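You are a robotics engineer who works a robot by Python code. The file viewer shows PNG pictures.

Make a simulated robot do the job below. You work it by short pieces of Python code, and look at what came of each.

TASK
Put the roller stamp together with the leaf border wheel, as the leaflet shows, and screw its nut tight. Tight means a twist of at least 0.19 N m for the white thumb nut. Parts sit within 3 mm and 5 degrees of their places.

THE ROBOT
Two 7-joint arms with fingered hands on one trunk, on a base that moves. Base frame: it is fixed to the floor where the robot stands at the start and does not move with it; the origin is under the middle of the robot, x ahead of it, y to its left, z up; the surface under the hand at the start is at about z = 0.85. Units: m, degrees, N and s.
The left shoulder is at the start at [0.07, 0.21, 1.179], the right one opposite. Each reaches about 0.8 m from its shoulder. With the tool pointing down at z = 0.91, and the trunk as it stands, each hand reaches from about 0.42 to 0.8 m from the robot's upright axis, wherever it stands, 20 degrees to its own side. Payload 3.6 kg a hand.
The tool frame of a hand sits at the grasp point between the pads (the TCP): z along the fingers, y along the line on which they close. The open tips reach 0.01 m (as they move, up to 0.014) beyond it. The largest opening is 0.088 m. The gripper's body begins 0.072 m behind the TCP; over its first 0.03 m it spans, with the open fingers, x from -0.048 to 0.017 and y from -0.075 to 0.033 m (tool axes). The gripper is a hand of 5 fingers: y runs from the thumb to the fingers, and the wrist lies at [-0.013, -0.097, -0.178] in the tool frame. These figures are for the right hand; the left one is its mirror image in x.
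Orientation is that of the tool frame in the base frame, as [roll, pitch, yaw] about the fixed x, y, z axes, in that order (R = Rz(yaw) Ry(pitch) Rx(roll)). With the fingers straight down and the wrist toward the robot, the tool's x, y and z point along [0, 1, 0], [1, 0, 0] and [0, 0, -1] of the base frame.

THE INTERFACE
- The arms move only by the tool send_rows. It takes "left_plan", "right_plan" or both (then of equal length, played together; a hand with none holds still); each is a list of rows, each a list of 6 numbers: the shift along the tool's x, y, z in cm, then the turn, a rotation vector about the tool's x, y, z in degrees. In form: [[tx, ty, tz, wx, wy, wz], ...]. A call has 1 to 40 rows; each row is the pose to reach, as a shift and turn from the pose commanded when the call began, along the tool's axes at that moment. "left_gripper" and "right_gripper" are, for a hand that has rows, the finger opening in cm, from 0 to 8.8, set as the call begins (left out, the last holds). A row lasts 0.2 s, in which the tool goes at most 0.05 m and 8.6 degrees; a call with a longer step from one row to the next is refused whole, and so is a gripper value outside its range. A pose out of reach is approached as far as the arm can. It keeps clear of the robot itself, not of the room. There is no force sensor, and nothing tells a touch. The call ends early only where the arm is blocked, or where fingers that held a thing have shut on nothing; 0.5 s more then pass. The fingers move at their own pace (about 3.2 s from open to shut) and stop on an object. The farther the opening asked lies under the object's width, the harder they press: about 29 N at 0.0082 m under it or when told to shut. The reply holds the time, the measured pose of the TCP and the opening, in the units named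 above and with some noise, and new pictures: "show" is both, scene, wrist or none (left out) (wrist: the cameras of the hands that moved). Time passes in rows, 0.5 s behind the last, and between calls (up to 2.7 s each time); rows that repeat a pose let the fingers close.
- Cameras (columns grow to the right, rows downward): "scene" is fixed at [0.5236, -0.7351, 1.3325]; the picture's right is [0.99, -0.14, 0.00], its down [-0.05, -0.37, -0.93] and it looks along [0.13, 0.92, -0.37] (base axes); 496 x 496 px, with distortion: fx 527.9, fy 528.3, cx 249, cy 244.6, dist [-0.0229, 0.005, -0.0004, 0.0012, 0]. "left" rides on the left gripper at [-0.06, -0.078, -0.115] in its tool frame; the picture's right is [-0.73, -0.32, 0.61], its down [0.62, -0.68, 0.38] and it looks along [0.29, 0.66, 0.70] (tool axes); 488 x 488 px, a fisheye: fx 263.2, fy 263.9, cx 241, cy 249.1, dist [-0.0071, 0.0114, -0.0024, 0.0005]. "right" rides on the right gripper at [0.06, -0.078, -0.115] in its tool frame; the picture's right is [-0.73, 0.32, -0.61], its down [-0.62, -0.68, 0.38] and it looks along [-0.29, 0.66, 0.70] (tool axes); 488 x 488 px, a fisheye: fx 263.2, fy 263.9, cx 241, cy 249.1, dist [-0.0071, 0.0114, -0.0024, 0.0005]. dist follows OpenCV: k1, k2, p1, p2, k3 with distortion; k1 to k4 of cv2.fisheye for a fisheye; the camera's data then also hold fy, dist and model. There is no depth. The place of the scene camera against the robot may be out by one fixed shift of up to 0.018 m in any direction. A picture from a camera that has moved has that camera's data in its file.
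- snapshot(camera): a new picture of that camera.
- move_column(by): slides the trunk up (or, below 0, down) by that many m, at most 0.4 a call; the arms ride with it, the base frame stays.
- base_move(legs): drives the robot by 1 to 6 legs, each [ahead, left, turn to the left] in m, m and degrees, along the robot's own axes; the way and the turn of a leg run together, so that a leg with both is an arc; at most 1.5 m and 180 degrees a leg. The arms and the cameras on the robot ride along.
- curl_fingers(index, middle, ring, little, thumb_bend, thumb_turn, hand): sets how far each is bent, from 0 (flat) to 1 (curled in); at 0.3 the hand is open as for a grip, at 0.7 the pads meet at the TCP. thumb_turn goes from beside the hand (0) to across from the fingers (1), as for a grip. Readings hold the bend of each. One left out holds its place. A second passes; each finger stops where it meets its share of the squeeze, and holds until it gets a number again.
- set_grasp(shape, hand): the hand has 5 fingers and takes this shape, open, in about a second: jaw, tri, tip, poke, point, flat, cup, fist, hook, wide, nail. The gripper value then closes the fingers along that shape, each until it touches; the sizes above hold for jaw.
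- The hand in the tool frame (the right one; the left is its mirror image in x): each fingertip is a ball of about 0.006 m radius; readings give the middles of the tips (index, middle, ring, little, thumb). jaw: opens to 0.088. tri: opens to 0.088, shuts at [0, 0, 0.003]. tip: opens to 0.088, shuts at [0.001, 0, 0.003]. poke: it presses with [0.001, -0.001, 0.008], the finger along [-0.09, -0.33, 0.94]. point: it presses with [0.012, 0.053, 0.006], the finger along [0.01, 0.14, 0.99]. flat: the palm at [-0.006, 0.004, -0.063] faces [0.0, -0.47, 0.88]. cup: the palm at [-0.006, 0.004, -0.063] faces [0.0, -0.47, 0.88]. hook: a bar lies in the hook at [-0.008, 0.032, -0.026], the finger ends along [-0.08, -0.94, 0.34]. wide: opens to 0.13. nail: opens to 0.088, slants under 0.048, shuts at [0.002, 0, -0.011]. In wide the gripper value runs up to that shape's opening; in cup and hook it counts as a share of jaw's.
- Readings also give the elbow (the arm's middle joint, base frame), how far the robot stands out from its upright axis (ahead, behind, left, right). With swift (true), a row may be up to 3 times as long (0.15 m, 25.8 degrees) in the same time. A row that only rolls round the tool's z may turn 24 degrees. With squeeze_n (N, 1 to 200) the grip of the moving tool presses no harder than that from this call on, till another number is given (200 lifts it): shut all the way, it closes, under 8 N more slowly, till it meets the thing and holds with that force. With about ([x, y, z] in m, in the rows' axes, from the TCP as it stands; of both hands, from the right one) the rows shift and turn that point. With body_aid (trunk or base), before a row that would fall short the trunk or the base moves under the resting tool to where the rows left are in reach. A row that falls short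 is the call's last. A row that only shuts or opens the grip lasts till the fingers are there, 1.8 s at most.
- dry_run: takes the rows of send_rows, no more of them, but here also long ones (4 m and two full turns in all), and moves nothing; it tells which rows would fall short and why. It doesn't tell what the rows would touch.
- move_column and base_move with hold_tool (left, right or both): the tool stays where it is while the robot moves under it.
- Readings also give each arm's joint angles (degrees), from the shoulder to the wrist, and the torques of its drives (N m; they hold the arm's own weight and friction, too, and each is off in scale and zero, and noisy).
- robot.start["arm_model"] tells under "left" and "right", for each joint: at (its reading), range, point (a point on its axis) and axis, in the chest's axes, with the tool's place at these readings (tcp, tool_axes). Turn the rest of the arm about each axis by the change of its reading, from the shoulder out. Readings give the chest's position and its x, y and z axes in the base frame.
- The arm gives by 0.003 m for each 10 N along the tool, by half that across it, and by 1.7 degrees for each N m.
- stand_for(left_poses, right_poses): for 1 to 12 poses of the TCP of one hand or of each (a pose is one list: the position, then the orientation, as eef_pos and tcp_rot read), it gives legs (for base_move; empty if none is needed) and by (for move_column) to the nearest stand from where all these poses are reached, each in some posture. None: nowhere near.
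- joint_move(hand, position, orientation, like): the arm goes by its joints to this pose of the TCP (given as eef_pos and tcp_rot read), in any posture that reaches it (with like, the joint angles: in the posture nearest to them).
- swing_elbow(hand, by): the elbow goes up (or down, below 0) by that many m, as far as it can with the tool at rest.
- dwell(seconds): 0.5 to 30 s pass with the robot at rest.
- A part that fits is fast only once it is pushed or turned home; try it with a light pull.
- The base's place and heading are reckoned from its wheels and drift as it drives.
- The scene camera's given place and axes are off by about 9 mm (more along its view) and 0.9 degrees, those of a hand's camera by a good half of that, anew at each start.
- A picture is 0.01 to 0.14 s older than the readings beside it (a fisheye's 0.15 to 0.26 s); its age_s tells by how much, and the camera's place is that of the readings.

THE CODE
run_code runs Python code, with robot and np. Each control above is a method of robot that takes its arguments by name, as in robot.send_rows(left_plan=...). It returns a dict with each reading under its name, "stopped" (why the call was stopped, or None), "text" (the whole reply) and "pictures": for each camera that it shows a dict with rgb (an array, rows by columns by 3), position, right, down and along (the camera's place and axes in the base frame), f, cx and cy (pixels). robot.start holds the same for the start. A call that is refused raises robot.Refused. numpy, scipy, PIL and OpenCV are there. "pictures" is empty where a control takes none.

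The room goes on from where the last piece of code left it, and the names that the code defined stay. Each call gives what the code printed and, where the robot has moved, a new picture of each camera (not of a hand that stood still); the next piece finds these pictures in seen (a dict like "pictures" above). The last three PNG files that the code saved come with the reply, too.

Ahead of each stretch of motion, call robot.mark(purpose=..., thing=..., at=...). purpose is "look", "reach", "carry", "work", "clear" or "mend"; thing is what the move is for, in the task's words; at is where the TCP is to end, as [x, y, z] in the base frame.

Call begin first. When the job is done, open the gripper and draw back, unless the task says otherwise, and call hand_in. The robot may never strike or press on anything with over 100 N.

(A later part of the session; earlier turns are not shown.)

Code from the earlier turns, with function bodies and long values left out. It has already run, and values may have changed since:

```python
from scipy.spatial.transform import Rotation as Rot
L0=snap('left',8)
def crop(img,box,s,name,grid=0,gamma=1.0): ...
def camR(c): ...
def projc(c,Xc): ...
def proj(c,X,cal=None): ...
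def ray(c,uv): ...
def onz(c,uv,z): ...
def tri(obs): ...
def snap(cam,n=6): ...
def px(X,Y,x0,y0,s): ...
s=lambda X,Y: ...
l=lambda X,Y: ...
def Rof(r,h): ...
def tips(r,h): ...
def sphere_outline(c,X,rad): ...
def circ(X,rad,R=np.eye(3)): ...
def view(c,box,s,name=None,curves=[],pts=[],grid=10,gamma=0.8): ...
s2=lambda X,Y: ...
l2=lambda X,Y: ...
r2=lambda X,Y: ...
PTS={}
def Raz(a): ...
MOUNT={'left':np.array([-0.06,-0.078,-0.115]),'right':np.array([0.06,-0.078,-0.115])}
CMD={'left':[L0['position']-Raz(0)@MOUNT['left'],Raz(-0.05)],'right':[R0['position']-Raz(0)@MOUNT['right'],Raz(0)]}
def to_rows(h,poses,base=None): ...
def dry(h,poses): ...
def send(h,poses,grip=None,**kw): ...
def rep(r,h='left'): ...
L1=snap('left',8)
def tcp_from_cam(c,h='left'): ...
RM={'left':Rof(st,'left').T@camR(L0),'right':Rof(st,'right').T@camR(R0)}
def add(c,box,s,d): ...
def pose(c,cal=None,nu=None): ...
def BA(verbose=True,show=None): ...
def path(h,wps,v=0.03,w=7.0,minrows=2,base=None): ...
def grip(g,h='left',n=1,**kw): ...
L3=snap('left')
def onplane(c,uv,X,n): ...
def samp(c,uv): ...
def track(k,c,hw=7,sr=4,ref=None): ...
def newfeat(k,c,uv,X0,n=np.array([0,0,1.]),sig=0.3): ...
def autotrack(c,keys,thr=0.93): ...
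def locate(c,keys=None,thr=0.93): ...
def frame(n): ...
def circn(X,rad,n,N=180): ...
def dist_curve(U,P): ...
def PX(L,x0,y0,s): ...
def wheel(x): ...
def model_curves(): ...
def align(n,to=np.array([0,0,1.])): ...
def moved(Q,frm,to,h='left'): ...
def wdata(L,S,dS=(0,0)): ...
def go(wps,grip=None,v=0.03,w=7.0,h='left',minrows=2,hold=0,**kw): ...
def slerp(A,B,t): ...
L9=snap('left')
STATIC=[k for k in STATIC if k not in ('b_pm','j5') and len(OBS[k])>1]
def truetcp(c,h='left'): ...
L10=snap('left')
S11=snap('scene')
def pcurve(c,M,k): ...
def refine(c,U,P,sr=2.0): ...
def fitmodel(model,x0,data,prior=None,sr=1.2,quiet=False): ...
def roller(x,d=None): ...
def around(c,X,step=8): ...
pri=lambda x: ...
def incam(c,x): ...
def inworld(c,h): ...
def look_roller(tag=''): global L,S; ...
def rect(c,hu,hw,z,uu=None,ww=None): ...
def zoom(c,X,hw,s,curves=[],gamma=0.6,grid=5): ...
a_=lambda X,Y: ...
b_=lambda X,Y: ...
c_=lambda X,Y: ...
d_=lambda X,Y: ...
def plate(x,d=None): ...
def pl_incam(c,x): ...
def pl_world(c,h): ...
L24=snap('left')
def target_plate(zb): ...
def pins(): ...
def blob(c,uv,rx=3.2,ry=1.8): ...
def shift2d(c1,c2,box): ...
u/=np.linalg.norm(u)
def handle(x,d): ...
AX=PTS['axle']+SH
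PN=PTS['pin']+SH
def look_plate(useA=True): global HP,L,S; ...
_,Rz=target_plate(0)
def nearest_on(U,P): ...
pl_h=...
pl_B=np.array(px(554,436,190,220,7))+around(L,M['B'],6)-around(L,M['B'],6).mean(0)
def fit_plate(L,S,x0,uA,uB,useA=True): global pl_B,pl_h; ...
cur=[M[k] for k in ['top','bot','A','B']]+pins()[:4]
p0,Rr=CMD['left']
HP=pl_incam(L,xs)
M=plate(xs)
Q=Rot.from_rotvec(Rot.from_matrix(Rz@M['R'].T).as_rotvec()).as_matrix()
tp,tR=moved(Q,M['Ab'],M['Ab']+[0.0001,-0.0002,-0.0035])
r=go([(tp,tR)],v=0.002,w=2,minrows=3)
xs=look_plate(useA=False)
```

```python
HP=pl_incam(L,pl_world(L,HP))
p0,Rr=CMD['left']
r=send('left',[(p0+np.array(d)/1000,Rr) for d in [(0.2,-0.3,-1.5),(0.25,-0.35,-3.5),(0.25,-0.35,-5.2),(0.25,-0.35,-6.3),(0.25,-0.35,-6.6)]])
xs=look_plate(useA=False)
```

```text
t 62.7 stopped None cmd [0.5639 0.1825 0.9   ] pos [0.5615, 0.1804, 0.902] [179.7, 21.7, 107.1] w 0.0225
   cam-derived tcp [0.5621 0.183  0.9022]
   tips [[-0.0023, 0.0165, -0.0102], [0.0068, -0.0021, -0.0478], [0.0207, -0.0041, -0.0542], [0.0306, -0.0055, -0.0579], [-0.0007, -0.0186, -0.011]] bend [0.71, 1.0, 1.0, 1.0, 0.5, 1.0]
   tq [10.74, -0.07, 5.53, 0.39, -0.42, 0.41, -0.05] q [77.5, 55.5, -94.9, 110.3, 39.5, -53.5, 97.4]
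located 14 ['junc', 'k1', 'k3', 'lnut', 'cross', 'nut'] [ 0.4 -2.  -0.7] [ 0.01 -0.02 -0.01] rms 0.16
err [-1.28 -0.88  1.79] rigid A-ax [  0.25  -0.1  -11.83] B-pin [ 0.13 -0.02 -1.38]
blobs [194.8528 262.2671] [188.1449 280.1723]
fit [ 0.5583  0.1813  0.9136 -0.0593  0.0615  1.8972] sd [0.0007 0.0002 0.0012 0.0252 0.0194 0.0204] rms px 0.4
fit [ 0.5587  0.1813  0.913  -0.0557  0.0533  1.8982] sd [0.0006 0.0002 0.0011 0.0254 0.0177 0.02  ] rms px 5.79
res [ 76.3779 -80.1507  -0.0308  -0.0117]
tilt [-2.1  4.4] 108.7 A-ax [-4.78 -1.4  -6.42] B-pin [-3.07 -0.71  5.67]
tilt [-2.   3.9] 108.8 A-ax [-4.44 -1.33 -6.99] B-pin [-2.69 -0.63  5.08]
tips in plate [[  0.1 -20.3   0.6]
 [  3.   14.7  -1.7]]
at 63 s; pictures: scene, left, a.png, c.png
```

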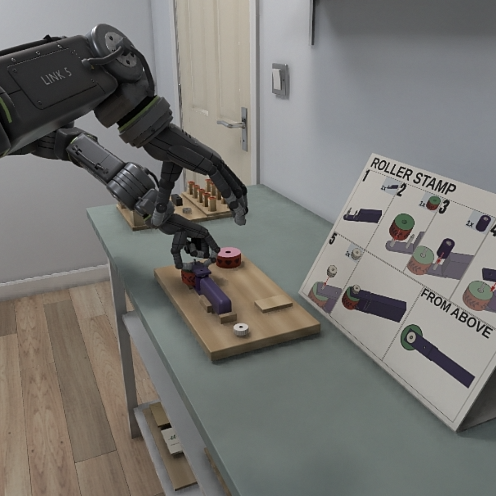

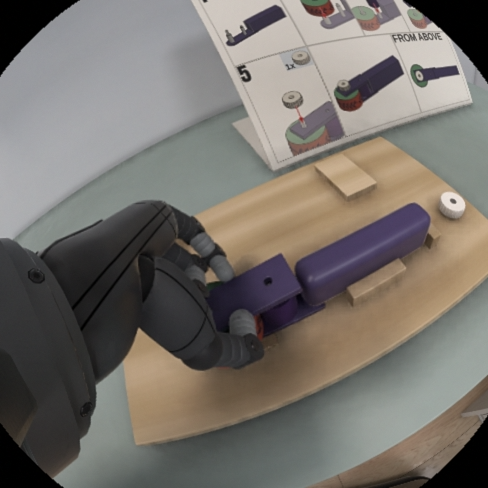

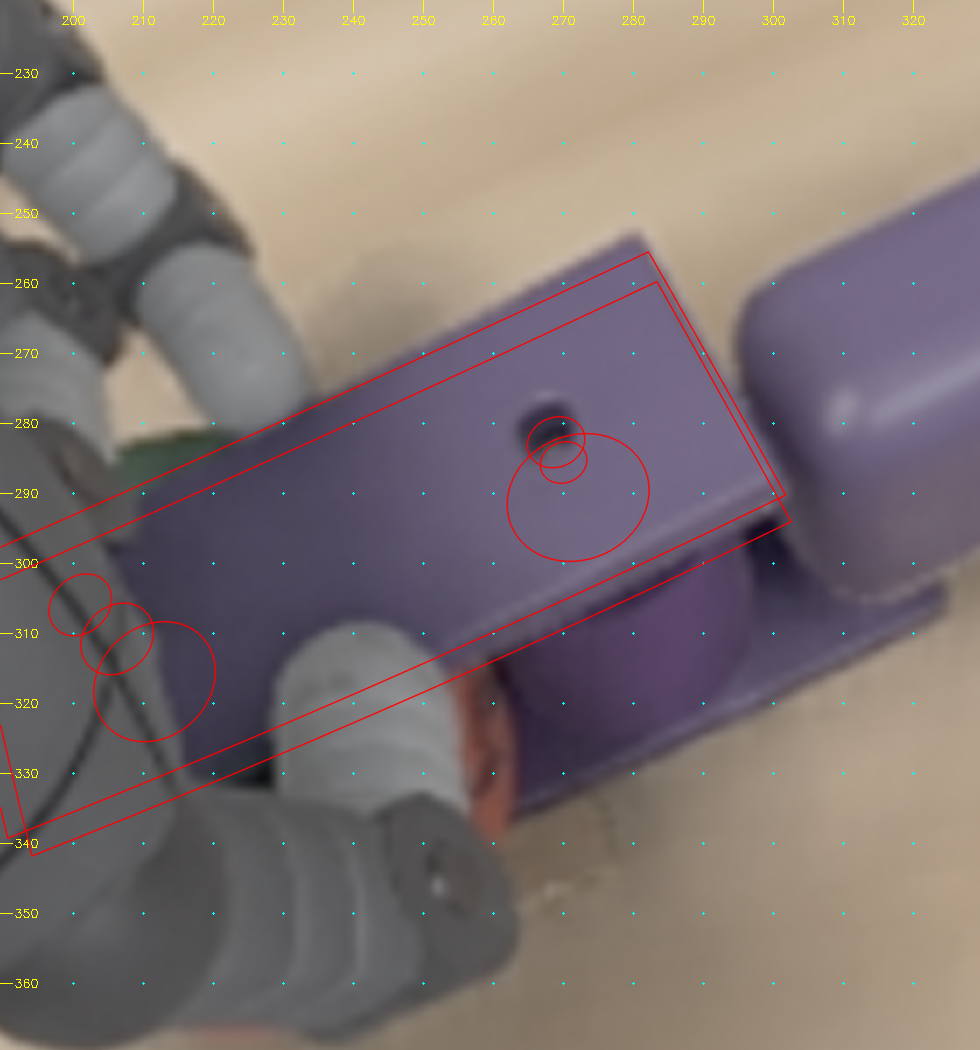

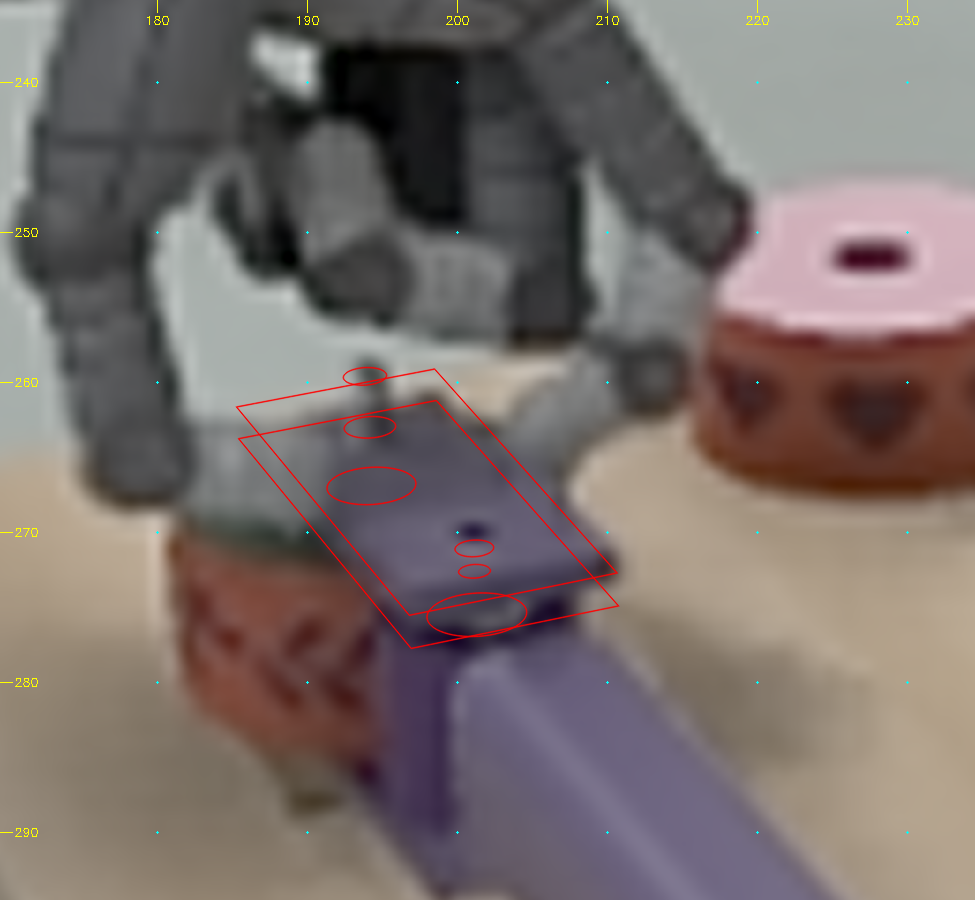

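```python
L27,S27=L,snap('scene',16)
b=blob(S27,(201.1,269.9),2.4,1.4);print(b)
x0=pl_world(L27,HP)+[0,0,0,-0.1,-0.03,0]
def pri(x):
    M=plate(x); return np.r_[(proj(S27,M['B'][:-1].mean(0))[0]-b)/0.12,(0.5*(M['Ab']+M['A'][:-1].mean(0))-AX)[:2]/0.0005]
xs=fitmodel(plate,x0,[(L27,'hull',pl_h),(L27,'B',pl_B)],pri);M=plate(xs);print(pri(xs))
print('tilt',np.degrees(np.arcsin(M['R'][2,:2])).round(1),np.degrees(xs[5]).round(1),'A-ax',((M['Ab']-AX)*1000).round(2),'B-pin',((M['Bb']-PN)*1000).round(2))
# pin tip from earlier close views
def pinm(x): return {'sh':circ([x[0],x[1],x[2]],x[3]),'tip':circ([x[0],x[1],x[4]],x[5])}
x0=np.r_[PTS['pin'][:2],0.899,0.0043,0.904,0.0022]
dd=[(L10,'sh',PX([(120,290),(170,232),(250,216),(330,240),(385,300),(398,370),(370,435),(310,475)],300,440,15)),(L10,'tip',PX([(105,400),(125,452),(175,480),(150,330),(210,335),(255,385)],300,440,15)),
(L9,'sh',PX([(880,230),(905,188),(950,173),(995,188),(1022,235),(1010,285),(970,314)],245,415,10)),(L9,'tip',PX([(884,275),(900,302),(925,228),(958,255)],245,415,10))]
xx=fitmodel(pinm,x0,dd,lambda x:np.r_[(proj(L3,[x[0],x[1],x[2]])[0]-px(305,178,235,135,10))/0.4,(proj(L3,[x[0],x[1],x[4]])[0]-px(270,133,235,135,10))/0.4,(proj(L1,[x[0],x[1],x[2]])[0]-px(310,246,280,180,12))/0.4],sr=0.6)
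print(xx[:2]-PTS['pin'][:2], np.linalg.norm(xx[:2]-PTS['axle'][:2]))
cur=[M[k] for k in ['top','bot','A','B']]+[circ(M['Bb'],0.0024,M['R']),circ([*PN[:2],0.905],0.002)]
view(L27,(250,262,290,302),24,'a.png',cur,gamma=0.5,grid=2)
view(L27,(250,262,290,302),24,'b.png',[],gamma=0.5,grid=2)
view(S27,(180,245,220,285),24,'c.png',cur,gamma=0.6,grid=2);
```

```text
[201.1147 269.6421]
fit [ 0.5614  0.1819  0.9085 -0.085  -0.0132  1.8646] sd [0.0004 0.0001 0.0006 0.0266 0.0149 0.0199] rms px 0.59
[-2.6454  0.1741 -1.4004 -1.1024]
tilt [-4.9  0.7] 106.8 A-ax [ -0.67  -0.75 -12.5 ] B-pin [-0.27 -0.35  1.56]
fit [0.5668 0.1631 0.8992 0.0042 0.9038 0.0022] sd [0.0001 0.0001 0.0002 0.0001 0.0002 0.0001] rms px 0.2
[0.0003 0.0001] 0.04055690887917535
at 63 s; pictures: a.png, b.png, c.png
```

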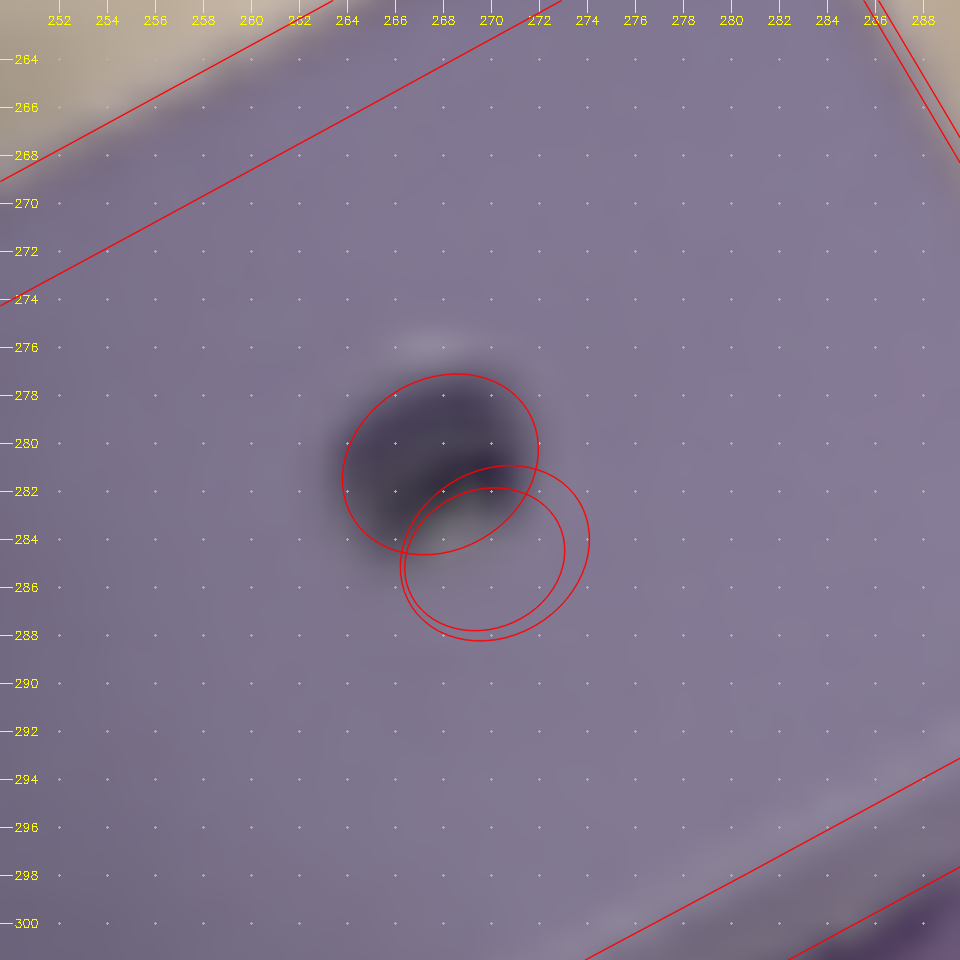

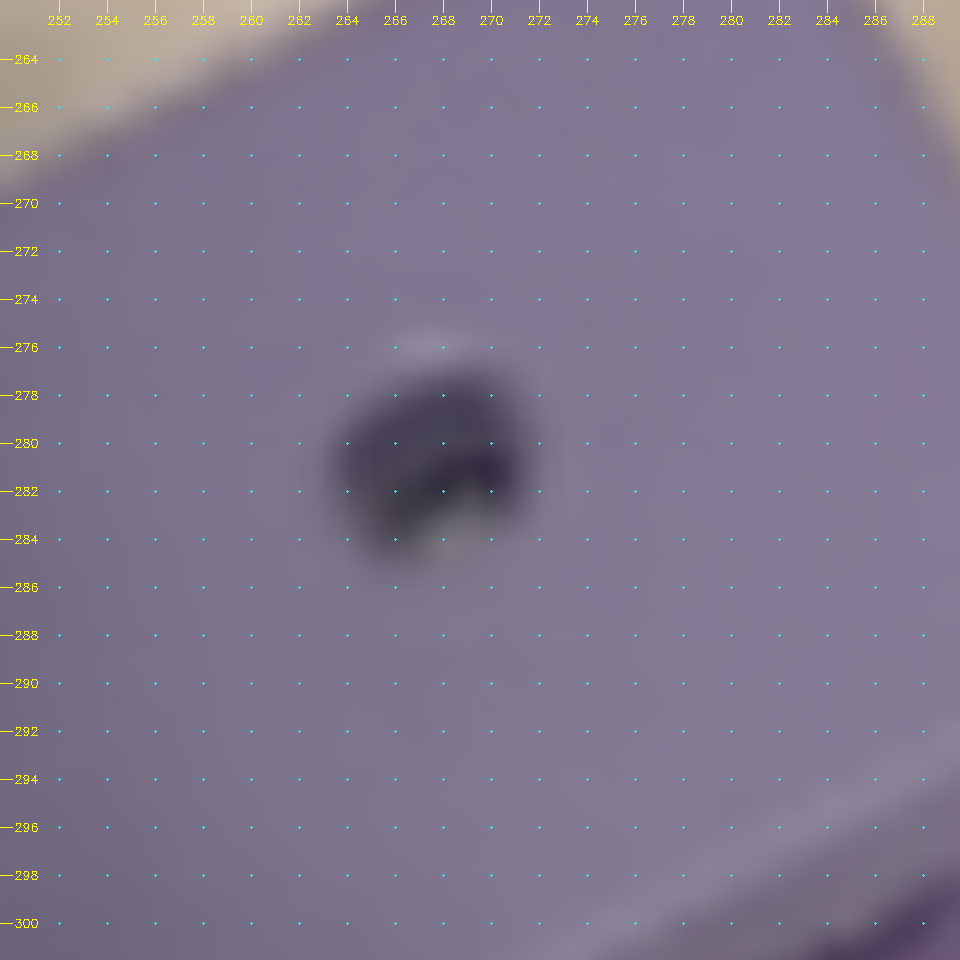

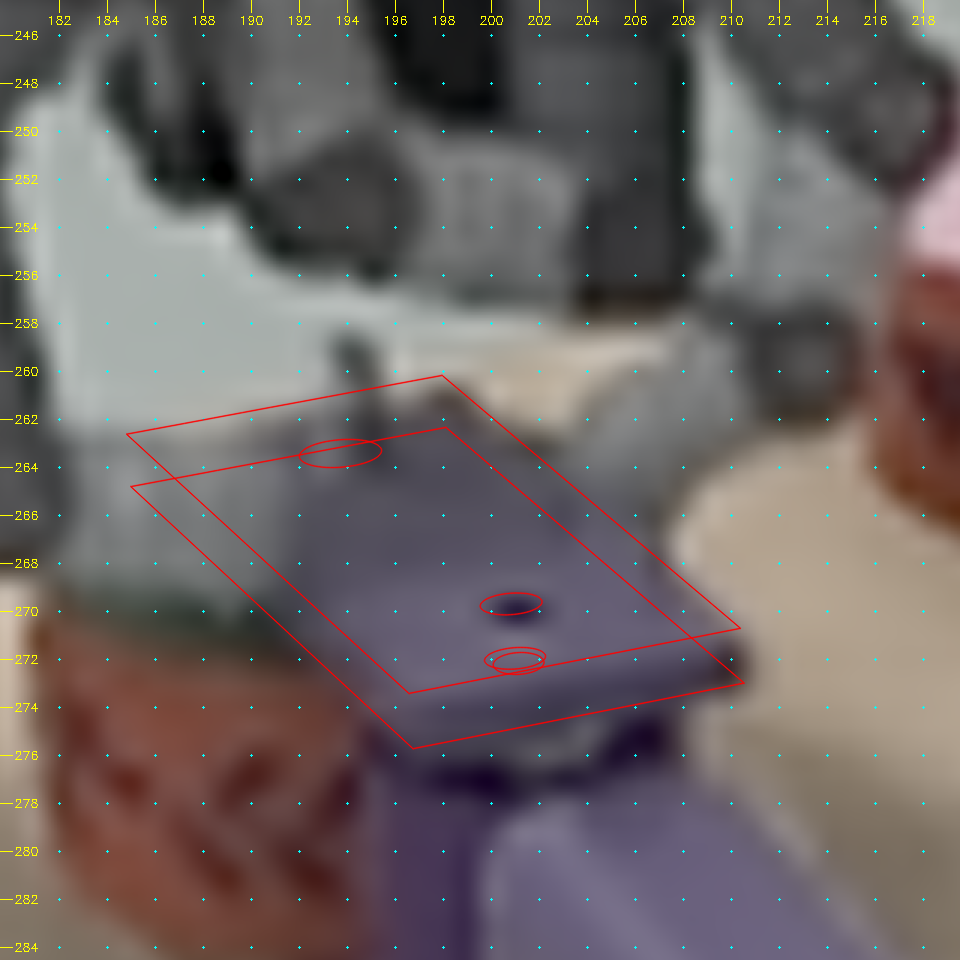

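```python
print(shift2d(S11,S27,(220,247,236,256)),shift2d(S11,S27,(232,320,249,332)))
HP=pl_incam(L27,xs);M=plate(xs)
lat=np.array([u[1],-u[0],0]); cen=xs[:3].copy()
def wig(dl,du,dz,pitch):
    Q=Rot.from_rotvec(np.radians(pitch)*lat+np.array([0,0,dl/20.5])).as_matrix()
    return moved(Q,cen,cen+(dl*lat+du*u+np.array([0,0,dz]))/1000)
print(Rot.from_rotvec(0.1*lat).apply(-u),Rot.from_rotvec([0,0,0.1]).apply(-u)@lat)
r=send('left',[wig(-0.1,0.3,-0.8,0.7),wig(-0.3,0.3,-1.3,1.5),wig(-0.5,0.3,-1.6,2.3),wig(-0.55,0.3,-1.7,2.5)])
def look2():
    global L,S
    L=snap('left');S=snap('scene',16);locate(L,STATIC+['nut'])
    x0=pl_world(L,HP);M=plate(x0)
    p,R=truetcp(L); print('err',((p-CMD['left'][0])*1000).round(2),'rigid A-ax',((M['Ab']-AX)*1000).round(2),'B-pin',((M['Bb']-PN)*1000).round(2))
    cur=[M[k] for k in ['top','bot','A','B']]+[circ(PN+[0.0003,0,0],0.0022)]
    view(L,(190,220,330,370),7,'a.png',cur,gamma=0.6)
    view(L,(250,262,290,302),18,'b.png',cur[-1:],gamma=0.5,grid=2)
    view(S,(180,245,220,285),24,'c.png',cur,gamma=0.6,grid=2)
look2()
```

```text
[ 1.8997  0.001   0.9007 15.8788] [-0.0052 -0.0094  0.9801  0.4351]
[ 0.2771 -0.9557 -0.0998] 0.09983341664682814
t 63.8 stopped None cmd [0.5632 0.1829 0.8983] pos [0.562, 0.181, 0.8998] [179.9, 19.6, 105.9] w 0.0233
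   cam-derived tcp [0.5616 0.1822 0.9003]
   tips [[-0.0022, 0.0175, -0.0114], [0.0068, -0.0021, -0.0478], [0.0207, -0.0041, -0.0542], [0.0306, -0.0055, -0.0579], [-0.0018, -0.0191, -0.01]] bend [0.71, 1.0, 1.0, 1.0, 0.5, 1.0]
   tq [11.51, 0.09, 5.12, 0.27, -0.3, 0.16, -0.09] q [78.0, 54.8, -95.4, 109.7, 40.6, -54.3, 94.9]
located 13 ['junc', 'k3', 'lnut', 'cross', 'nut'] [ 0.9 -0.1 -0.1] [-0.56 -0.21  0.12] rms 0.13
err [-0.57 -2.06  1.65] rigid A-ax [ -0.25  -1.38 -13.81] B-pin [-0.6  -1.29 -0.78]
at 64 s; pictures: scene, a.png, b.png, c.png
```

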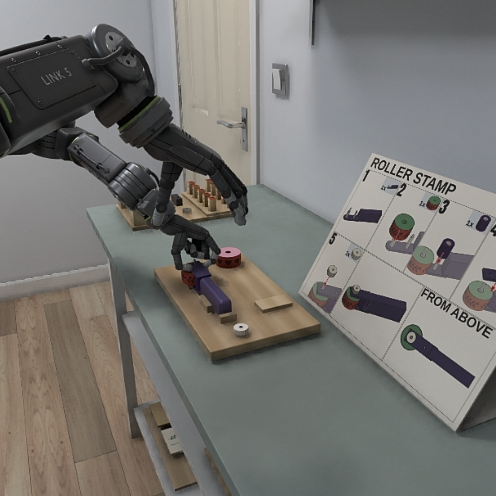

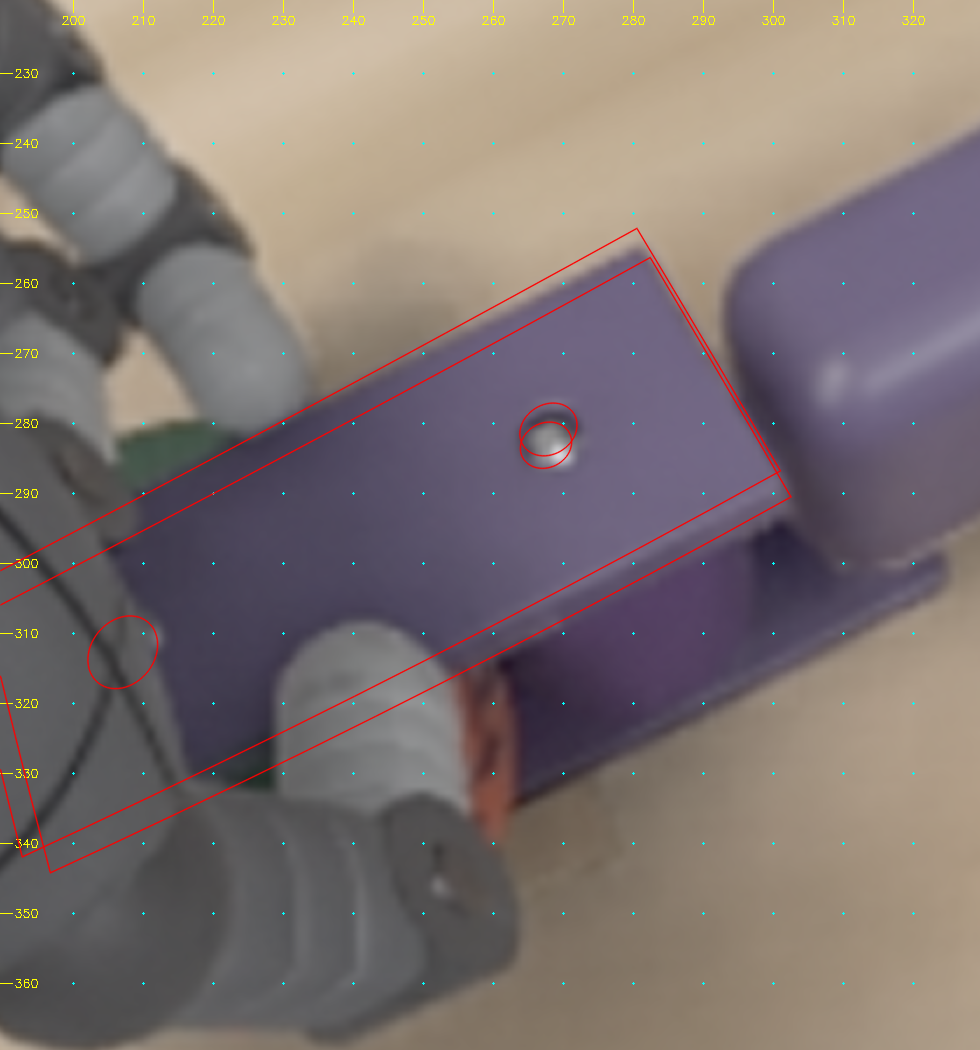

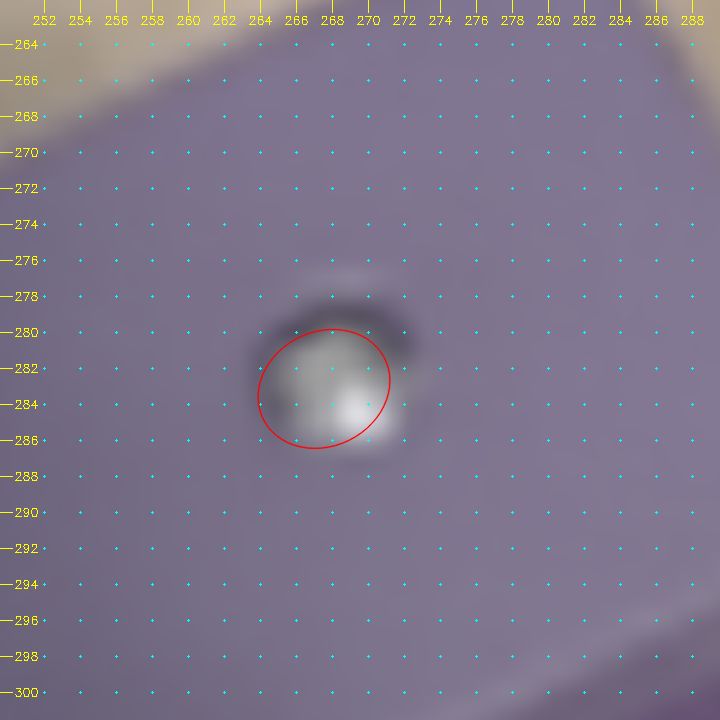

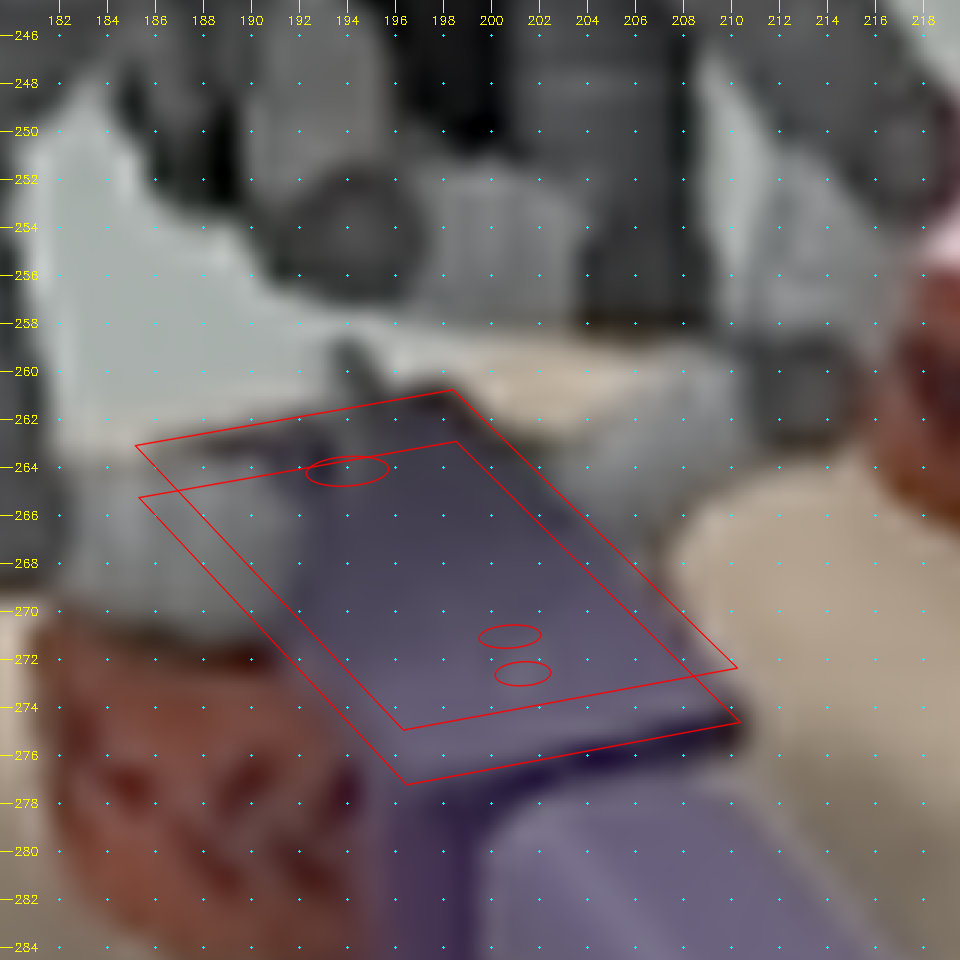

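```python
p0,Rr=CMD['left']
robot.mark(purpose='work',thing='top plate',at=(p0+[0,0,-0.003]).tolist())
r=send('left',[(p0+np.array(d)/1000,Rr) for d in [(0,0.2,-1.2),(0,0.3,-2.6),(0,0.3,-3.0)]])
look2()
```

```text
t 64.5 stopped None cmd [0.5632 0.1832 0.8953] pos [0.5619, 0.182, 0.8982] [179.8, 19.6, 105.9] w 0.0239
   cam-derived tcp [0.5622 0.1817 0.8979]
   tips [[-0.0031, 0.0172, -0.0111], [0.0068, -0.0021, -0.0478], [0.0207, -0.0041, -0.0542], [0.0306, -0.0055, -0.0579], [-0.0018, -0.0191, -0.01]] bend [0.71, 1.0, 1.0, 1.0, 0.5, 1.0]
   tq [8.92, 1.12, 3.36, 0.05, -0.17, -0.07, -0.14] q [77.8, 54.8, -95.4, 109.6, 40.4, -54.2, 94.9]
located 14 ['junc', 'k1', 'k3', 'lnut', 'cross', 'nut'] [ 0.3 -0.3  0.3] [ 0.07 -0.09  0.  ] rms 0.19
err [-0.5  -2.02  2.94] rigid A-ax [ -0.11  -1.03 -15.32] B-pin [-0.59 -0.99 -2.69]
at 65 s; pictures: scene, a.png, b.png, c.png
```

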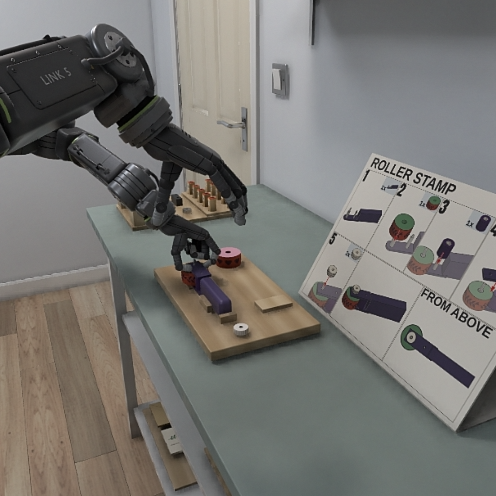

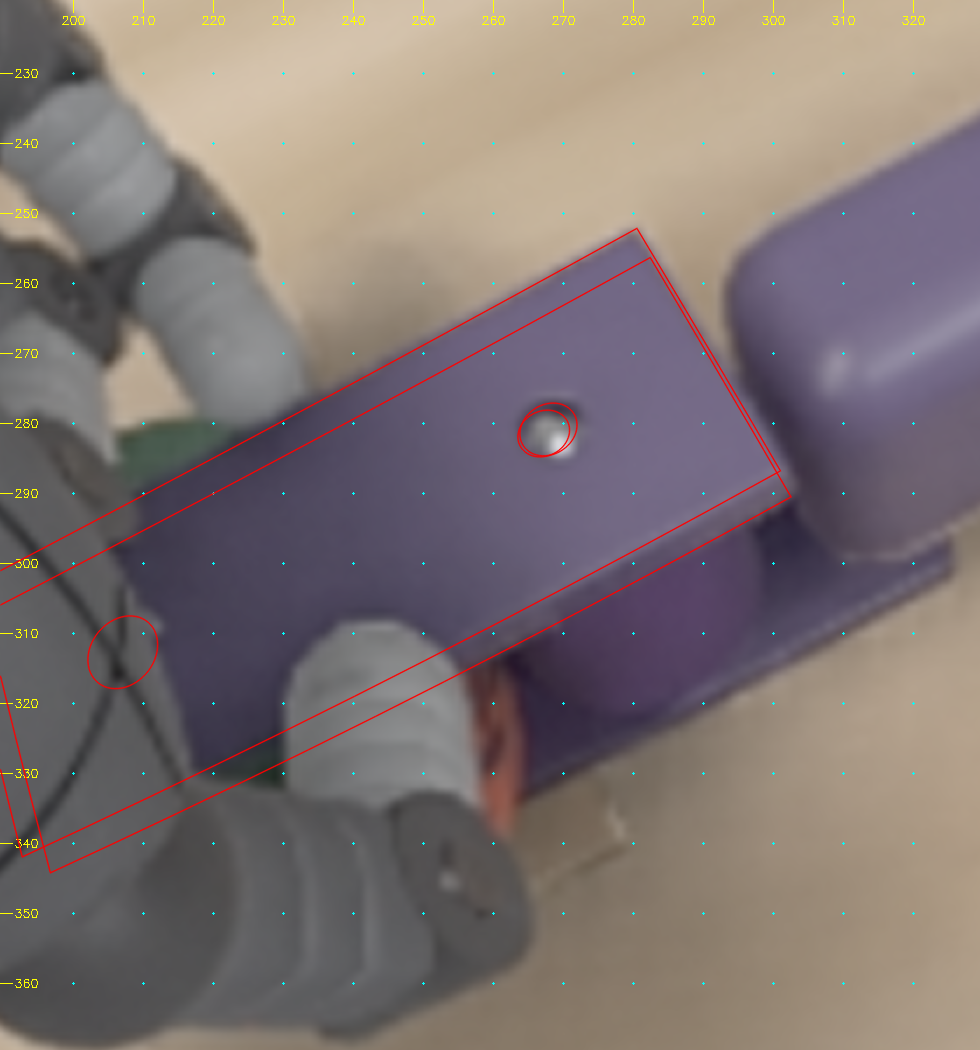

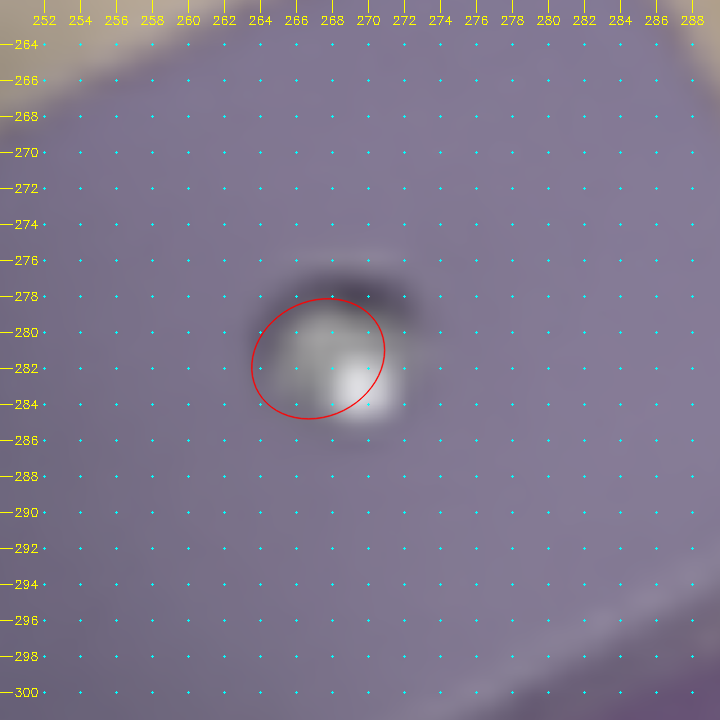

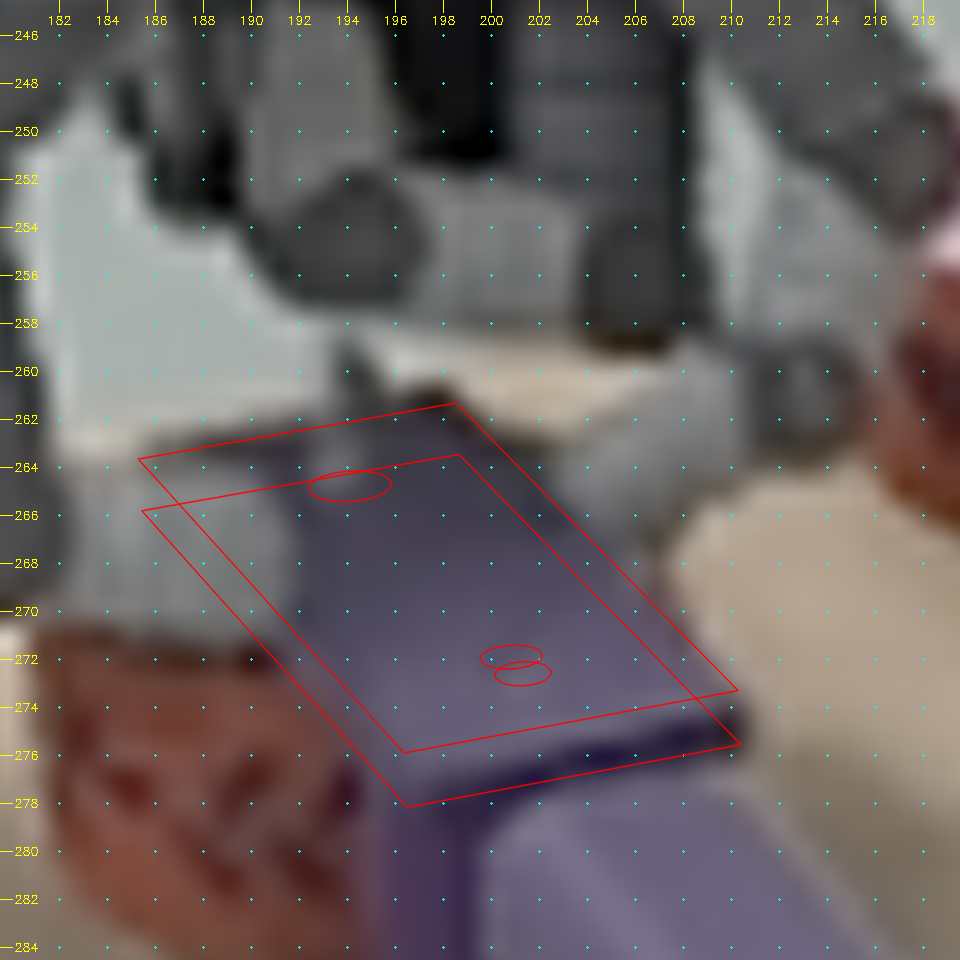

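```python
def fakecam(p,R):
    c=dict(L0); c.pop('nu',None); c['position']=np.array(p)+R@MOUNT['left']; c['R_']=R@RM['left']; return c
for p,a in [([0.565,0.18,0.945],8),([0.565,0.18,0.955],0),([0.565,0.183,0.95],0),([0.59,0.10,0.95],0),([0.6203,-0.003,0.93],0)]:
    print(p,a,proj(fakecam(p,Raz(a)),[AX,PN]).round().tolist())
p0,Rr=CMD['left']
robot.mark(purpose='clear',thing='top plate',at=[0.565,0.183,0.95])
r=send('left',[(p0+[0,0,dz],Rr) for dz in [0.0015,0.002,0.0025,0.003]],grip=4.2,show='none')
r=go([(p0+[0,0,0.022],Rr),([0.565,0.183,0.95],Raz(0))],v=0.02,show='none')
r=robot.set_grasp(shape='tri',hand='left');rep(r)
L30=snap('left');S30=snap('scene',16);locate(L30,STATIC+['nut'])
c_t,Rz=target_plate(0.8995);xpl=np.r_[c_t,0,0,np.arctan2(Rz[1,0],Rz[0,0])];M=plate(xpl)
cur=[M[k] for k in ['top','bot','A','B']]+[circ(AX,0.0028)]
view(L30,(220,260,340,370),9,'a.png',cur,gamma=0.6,grid=5)
view(S30,(176,245,220,290),22,'c.png',cur,gamma=0.6,grid=2);
```

```text
[0.565, 0.18, 0.945] 8 [[246.0, 335.0], [294.0, 301.0]]
[0.565, 0.18, 0.955] 0 [[256.0, 340.0], [299.0, 301.0]]
[0.565, 0.183, 0.95] 0 [[256.0, 337.0], [299.0, 297.0]]
[0.59, 0.1, 0.95] 0 [[190.0, 408.0], [227.0, 380.0]]
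[0.6203, -0.003, 0.93] 0 [[119.0, 460.0], [145.0, 444.0]]
t 66.0 stopped None cmd [0.5632 0.1832 0.8983] pos [0.5624, 0.1816, 0.9001] [179.9, 19.5, 106.0] w 0.0412
   tips [[-0.001, 0.0261, -0.0101], [0.0067, -0.0025, -0.0411], [0.0211, -0.0049, -0.0495], [0.0308, -0.0056, -0.0554], [-0.0008, -0.0282, -0.0117]] bend [0.59, 0.94, 0.97, 0.98, 0.38, 1.0]
   tq [10.98, 0.49, 4.64, 0.33, -0.19, -0.01, -0.09] q [78.0, 54.7, -95.2, 109.6, 40.6, -54.4, 94.8]
t 68.3 stopped None cmd [0.565 0.183 0.95 ] pos [0.5636, 0.1818, 0.95] [-180.0, -0.2, 90.1] w 0.0413
   tips [[-0.001, 0.0266, -0.0108], [0.007, -0.0034, -0.039], [0.0211, -0.0045, -0.0467], [0.0306, -0.0056, -0.053], [-0.0008, -0.0282, -0.0117]] bend [0.59, 0.93, 0.95, 0.97, 0.38, 1.0]
   tq [12.59, -0.73, 5.94, -0.02, -0.57, 0.29, -0.03] q [90.2, 49.6, -98.3, 108.5, 52.8, -65.7, 69.1]
t 69.2 stopped None cmd [0.565 0.183 0.95 ] pos [0.5647, 0.1813, 0.9502] [-180.0, -0.2, 90.1] w 0.0845
   tips [[-0.0067, 0.0482, 0.0038], [0.0085, 0.0466, 0.0032], [0.0211, -0.0045, -0.0467], [0.0306, -0.0056, -0.053], [-0.0009, -0.05, 0.0023]] bend [0.32, 0.33, 0.95, 0.97, 0.3, 0.97]
   tq [12.74, -0.44, 6.09, -0.07, -0.54, 0.3, -0.02] q [90.1, 49.6, -98.3, 108.4, 52.7, -65.6, 69.1]
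located 18 ['junc', 'k3', 'lgreen', 'lnut', 'cross', 'nut'] [ 0.6 -0.8 -1.3] [-0.   -0.01 -0.01] rms 0.25
at 69 s; pictures: scene, left, a.png, c.png
```

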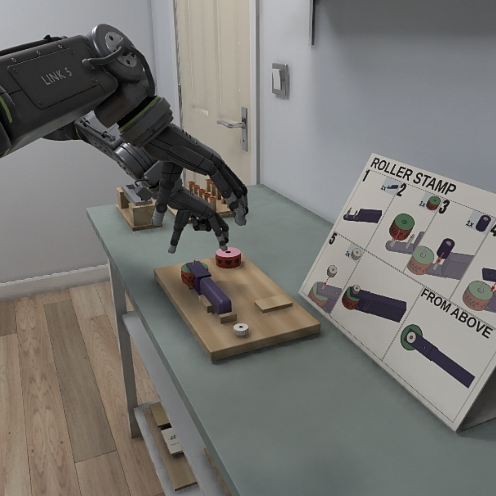

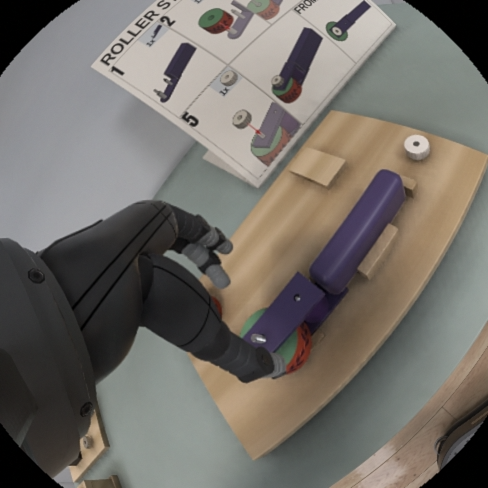

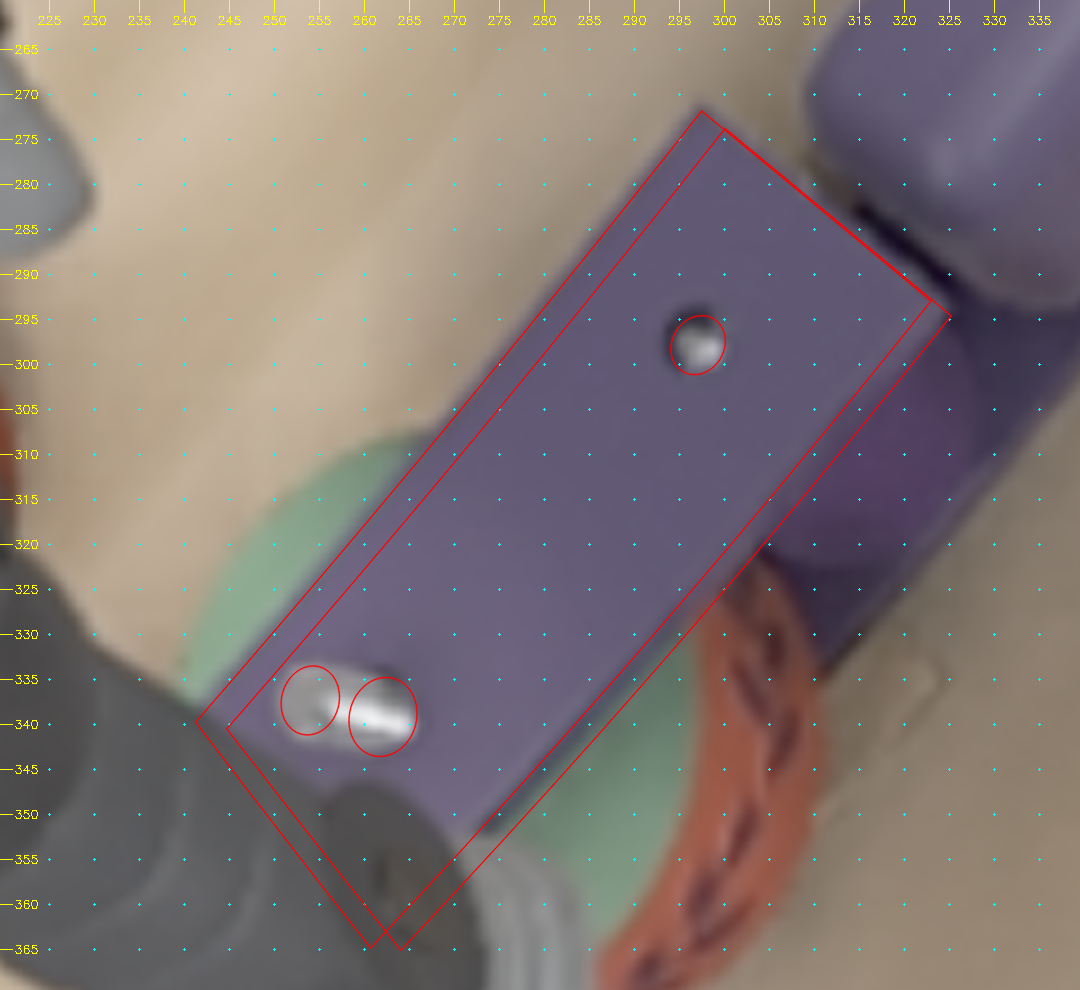

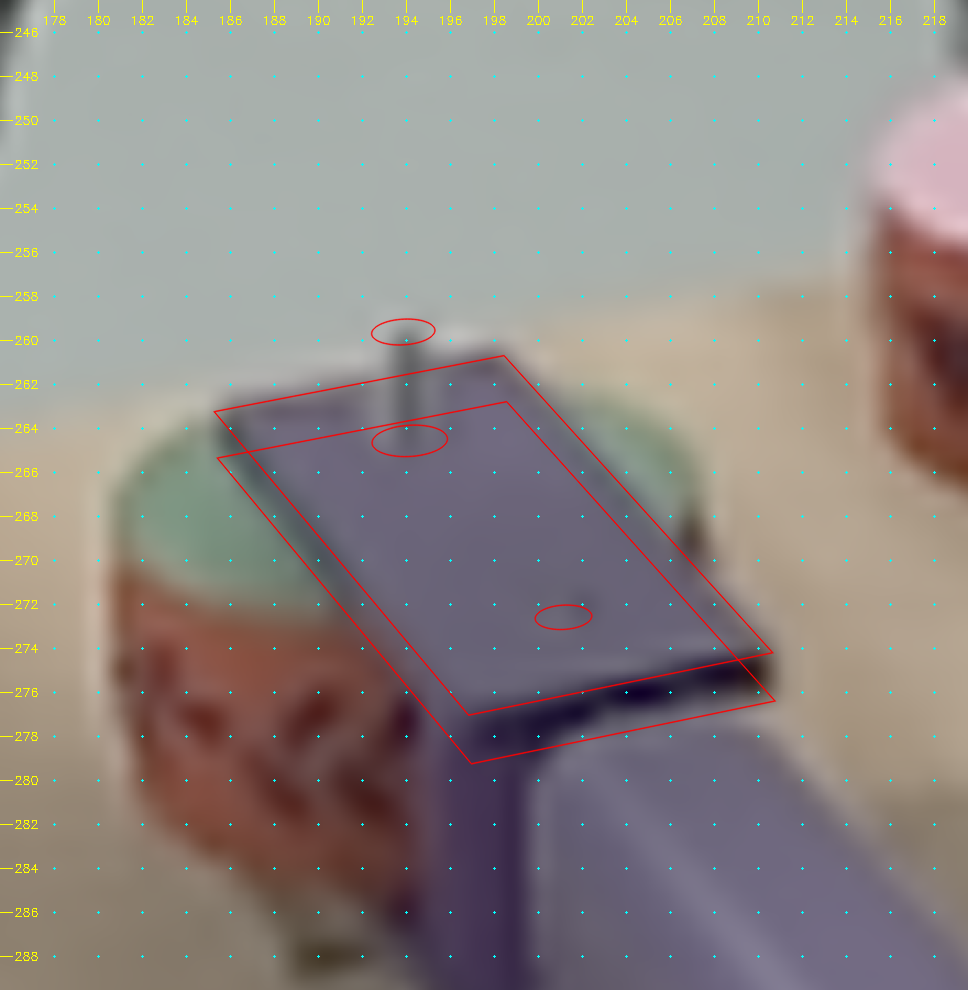

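```python
def nutm(x,d=None):
    d=ND if d is None else d
    n=np.array([x[3],x[4],1]);n/=np.linalg.norm(n)
    M={'top':circn(x[:3],d[0],n,90),'hole':circn(x[:3],d[1],n,90),'bot':circn(x[:3]-d[2]*n,d[0],n,90),'bh':circn(x[:3]-d[2]*n,d[1],n,90)}
    M['hull']=np.r_[M['top'],M['bot']];M['b']=x[:3]-d[2]*n; return M
ND=np.array([0.0125,0.003,0.012]); nut=PTS['nut']
robot.mark(purpose='reach',thing='white thumb nut',at=[nut[0],nut[1],0.881])
p0,Rr=CMD['left']
P_=path('left',[(np.array([0.612,0.025,0.935]),Raz(0)),(np.array([nut[0]+0.002,nut[1]+0.0015,0.901]),Raz(0))],v=0.03)
print(dry('left',P_)['text'])
r=send('left',P_,grip=4.0)
L31=snap('left');S31=snap('scene');locate(L31,STATIC+['nut'])
p,R=truetcp(L31);print(p,(p-CMD['left'][0])*1000,nut)
M=nutm(np.r_[nut,0,0]);cur=[M[k] for k in ['top','hole','bot']]
view(L31,(205,260,305,360),10,'a.png',cur,gamma=1,grid=5)
view(L24,(385,345,460,420),12,'b.png',cur,gamma=1,grid=5)
view(S31,(210,290,275,345),15,'c.png',cur,gamma=0.8,grid=5);
```

```text
every row is in reach
left fingertips at the last pose, as now bent (base frame): [[0.67, -0.01, 0.899], [0.667, 0.005, 0.899], [0.616, 0.018, 0.949], [0.615, 0.028, 0.955], [0.572, -0.004, 0.9]]
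t 72.5 stopped None cmd [ 0.6223 -0.0016  0.901 ] pos [0.6224, -0.0031, 0.9028] [-180.0, -0.2, 90.1] w 0.0405
   cam-derived tcp [ 0.6225 -0.0031  0.9022]
   tips [[-0.0069, 0.0261, 0.0028], [0.0074, 0.0257, 0.0026], [0.0209, -0.0055, -0.0473], [0.0309, -0.0075, -0.0521], [-0.0002, -0.0266, 0.0024]] bend [0.52, 0.52, 0.95, 0.96, 0.51, 1.0]
   tq [15.56, -0.6, 5.61, 0.32, -0.57, 0.27, -0.07] q [84.1, 13.6, -98.6, 77.4, 49.9, -66.2, 76.0]
located 18 ['lgreen', 'lnut', 'nut'] [-0.7 -1.1 -1.1] [-0.08  0.13 -0.18] rms 0.11
[ 0.6218 -0.0041  0.9011] [-0.5328 -2.5607  0.0797] [ 0.6203 -0.0031  0.8806]
at 72 s; pictures: scene, left, a.png, b.png, c.png
```

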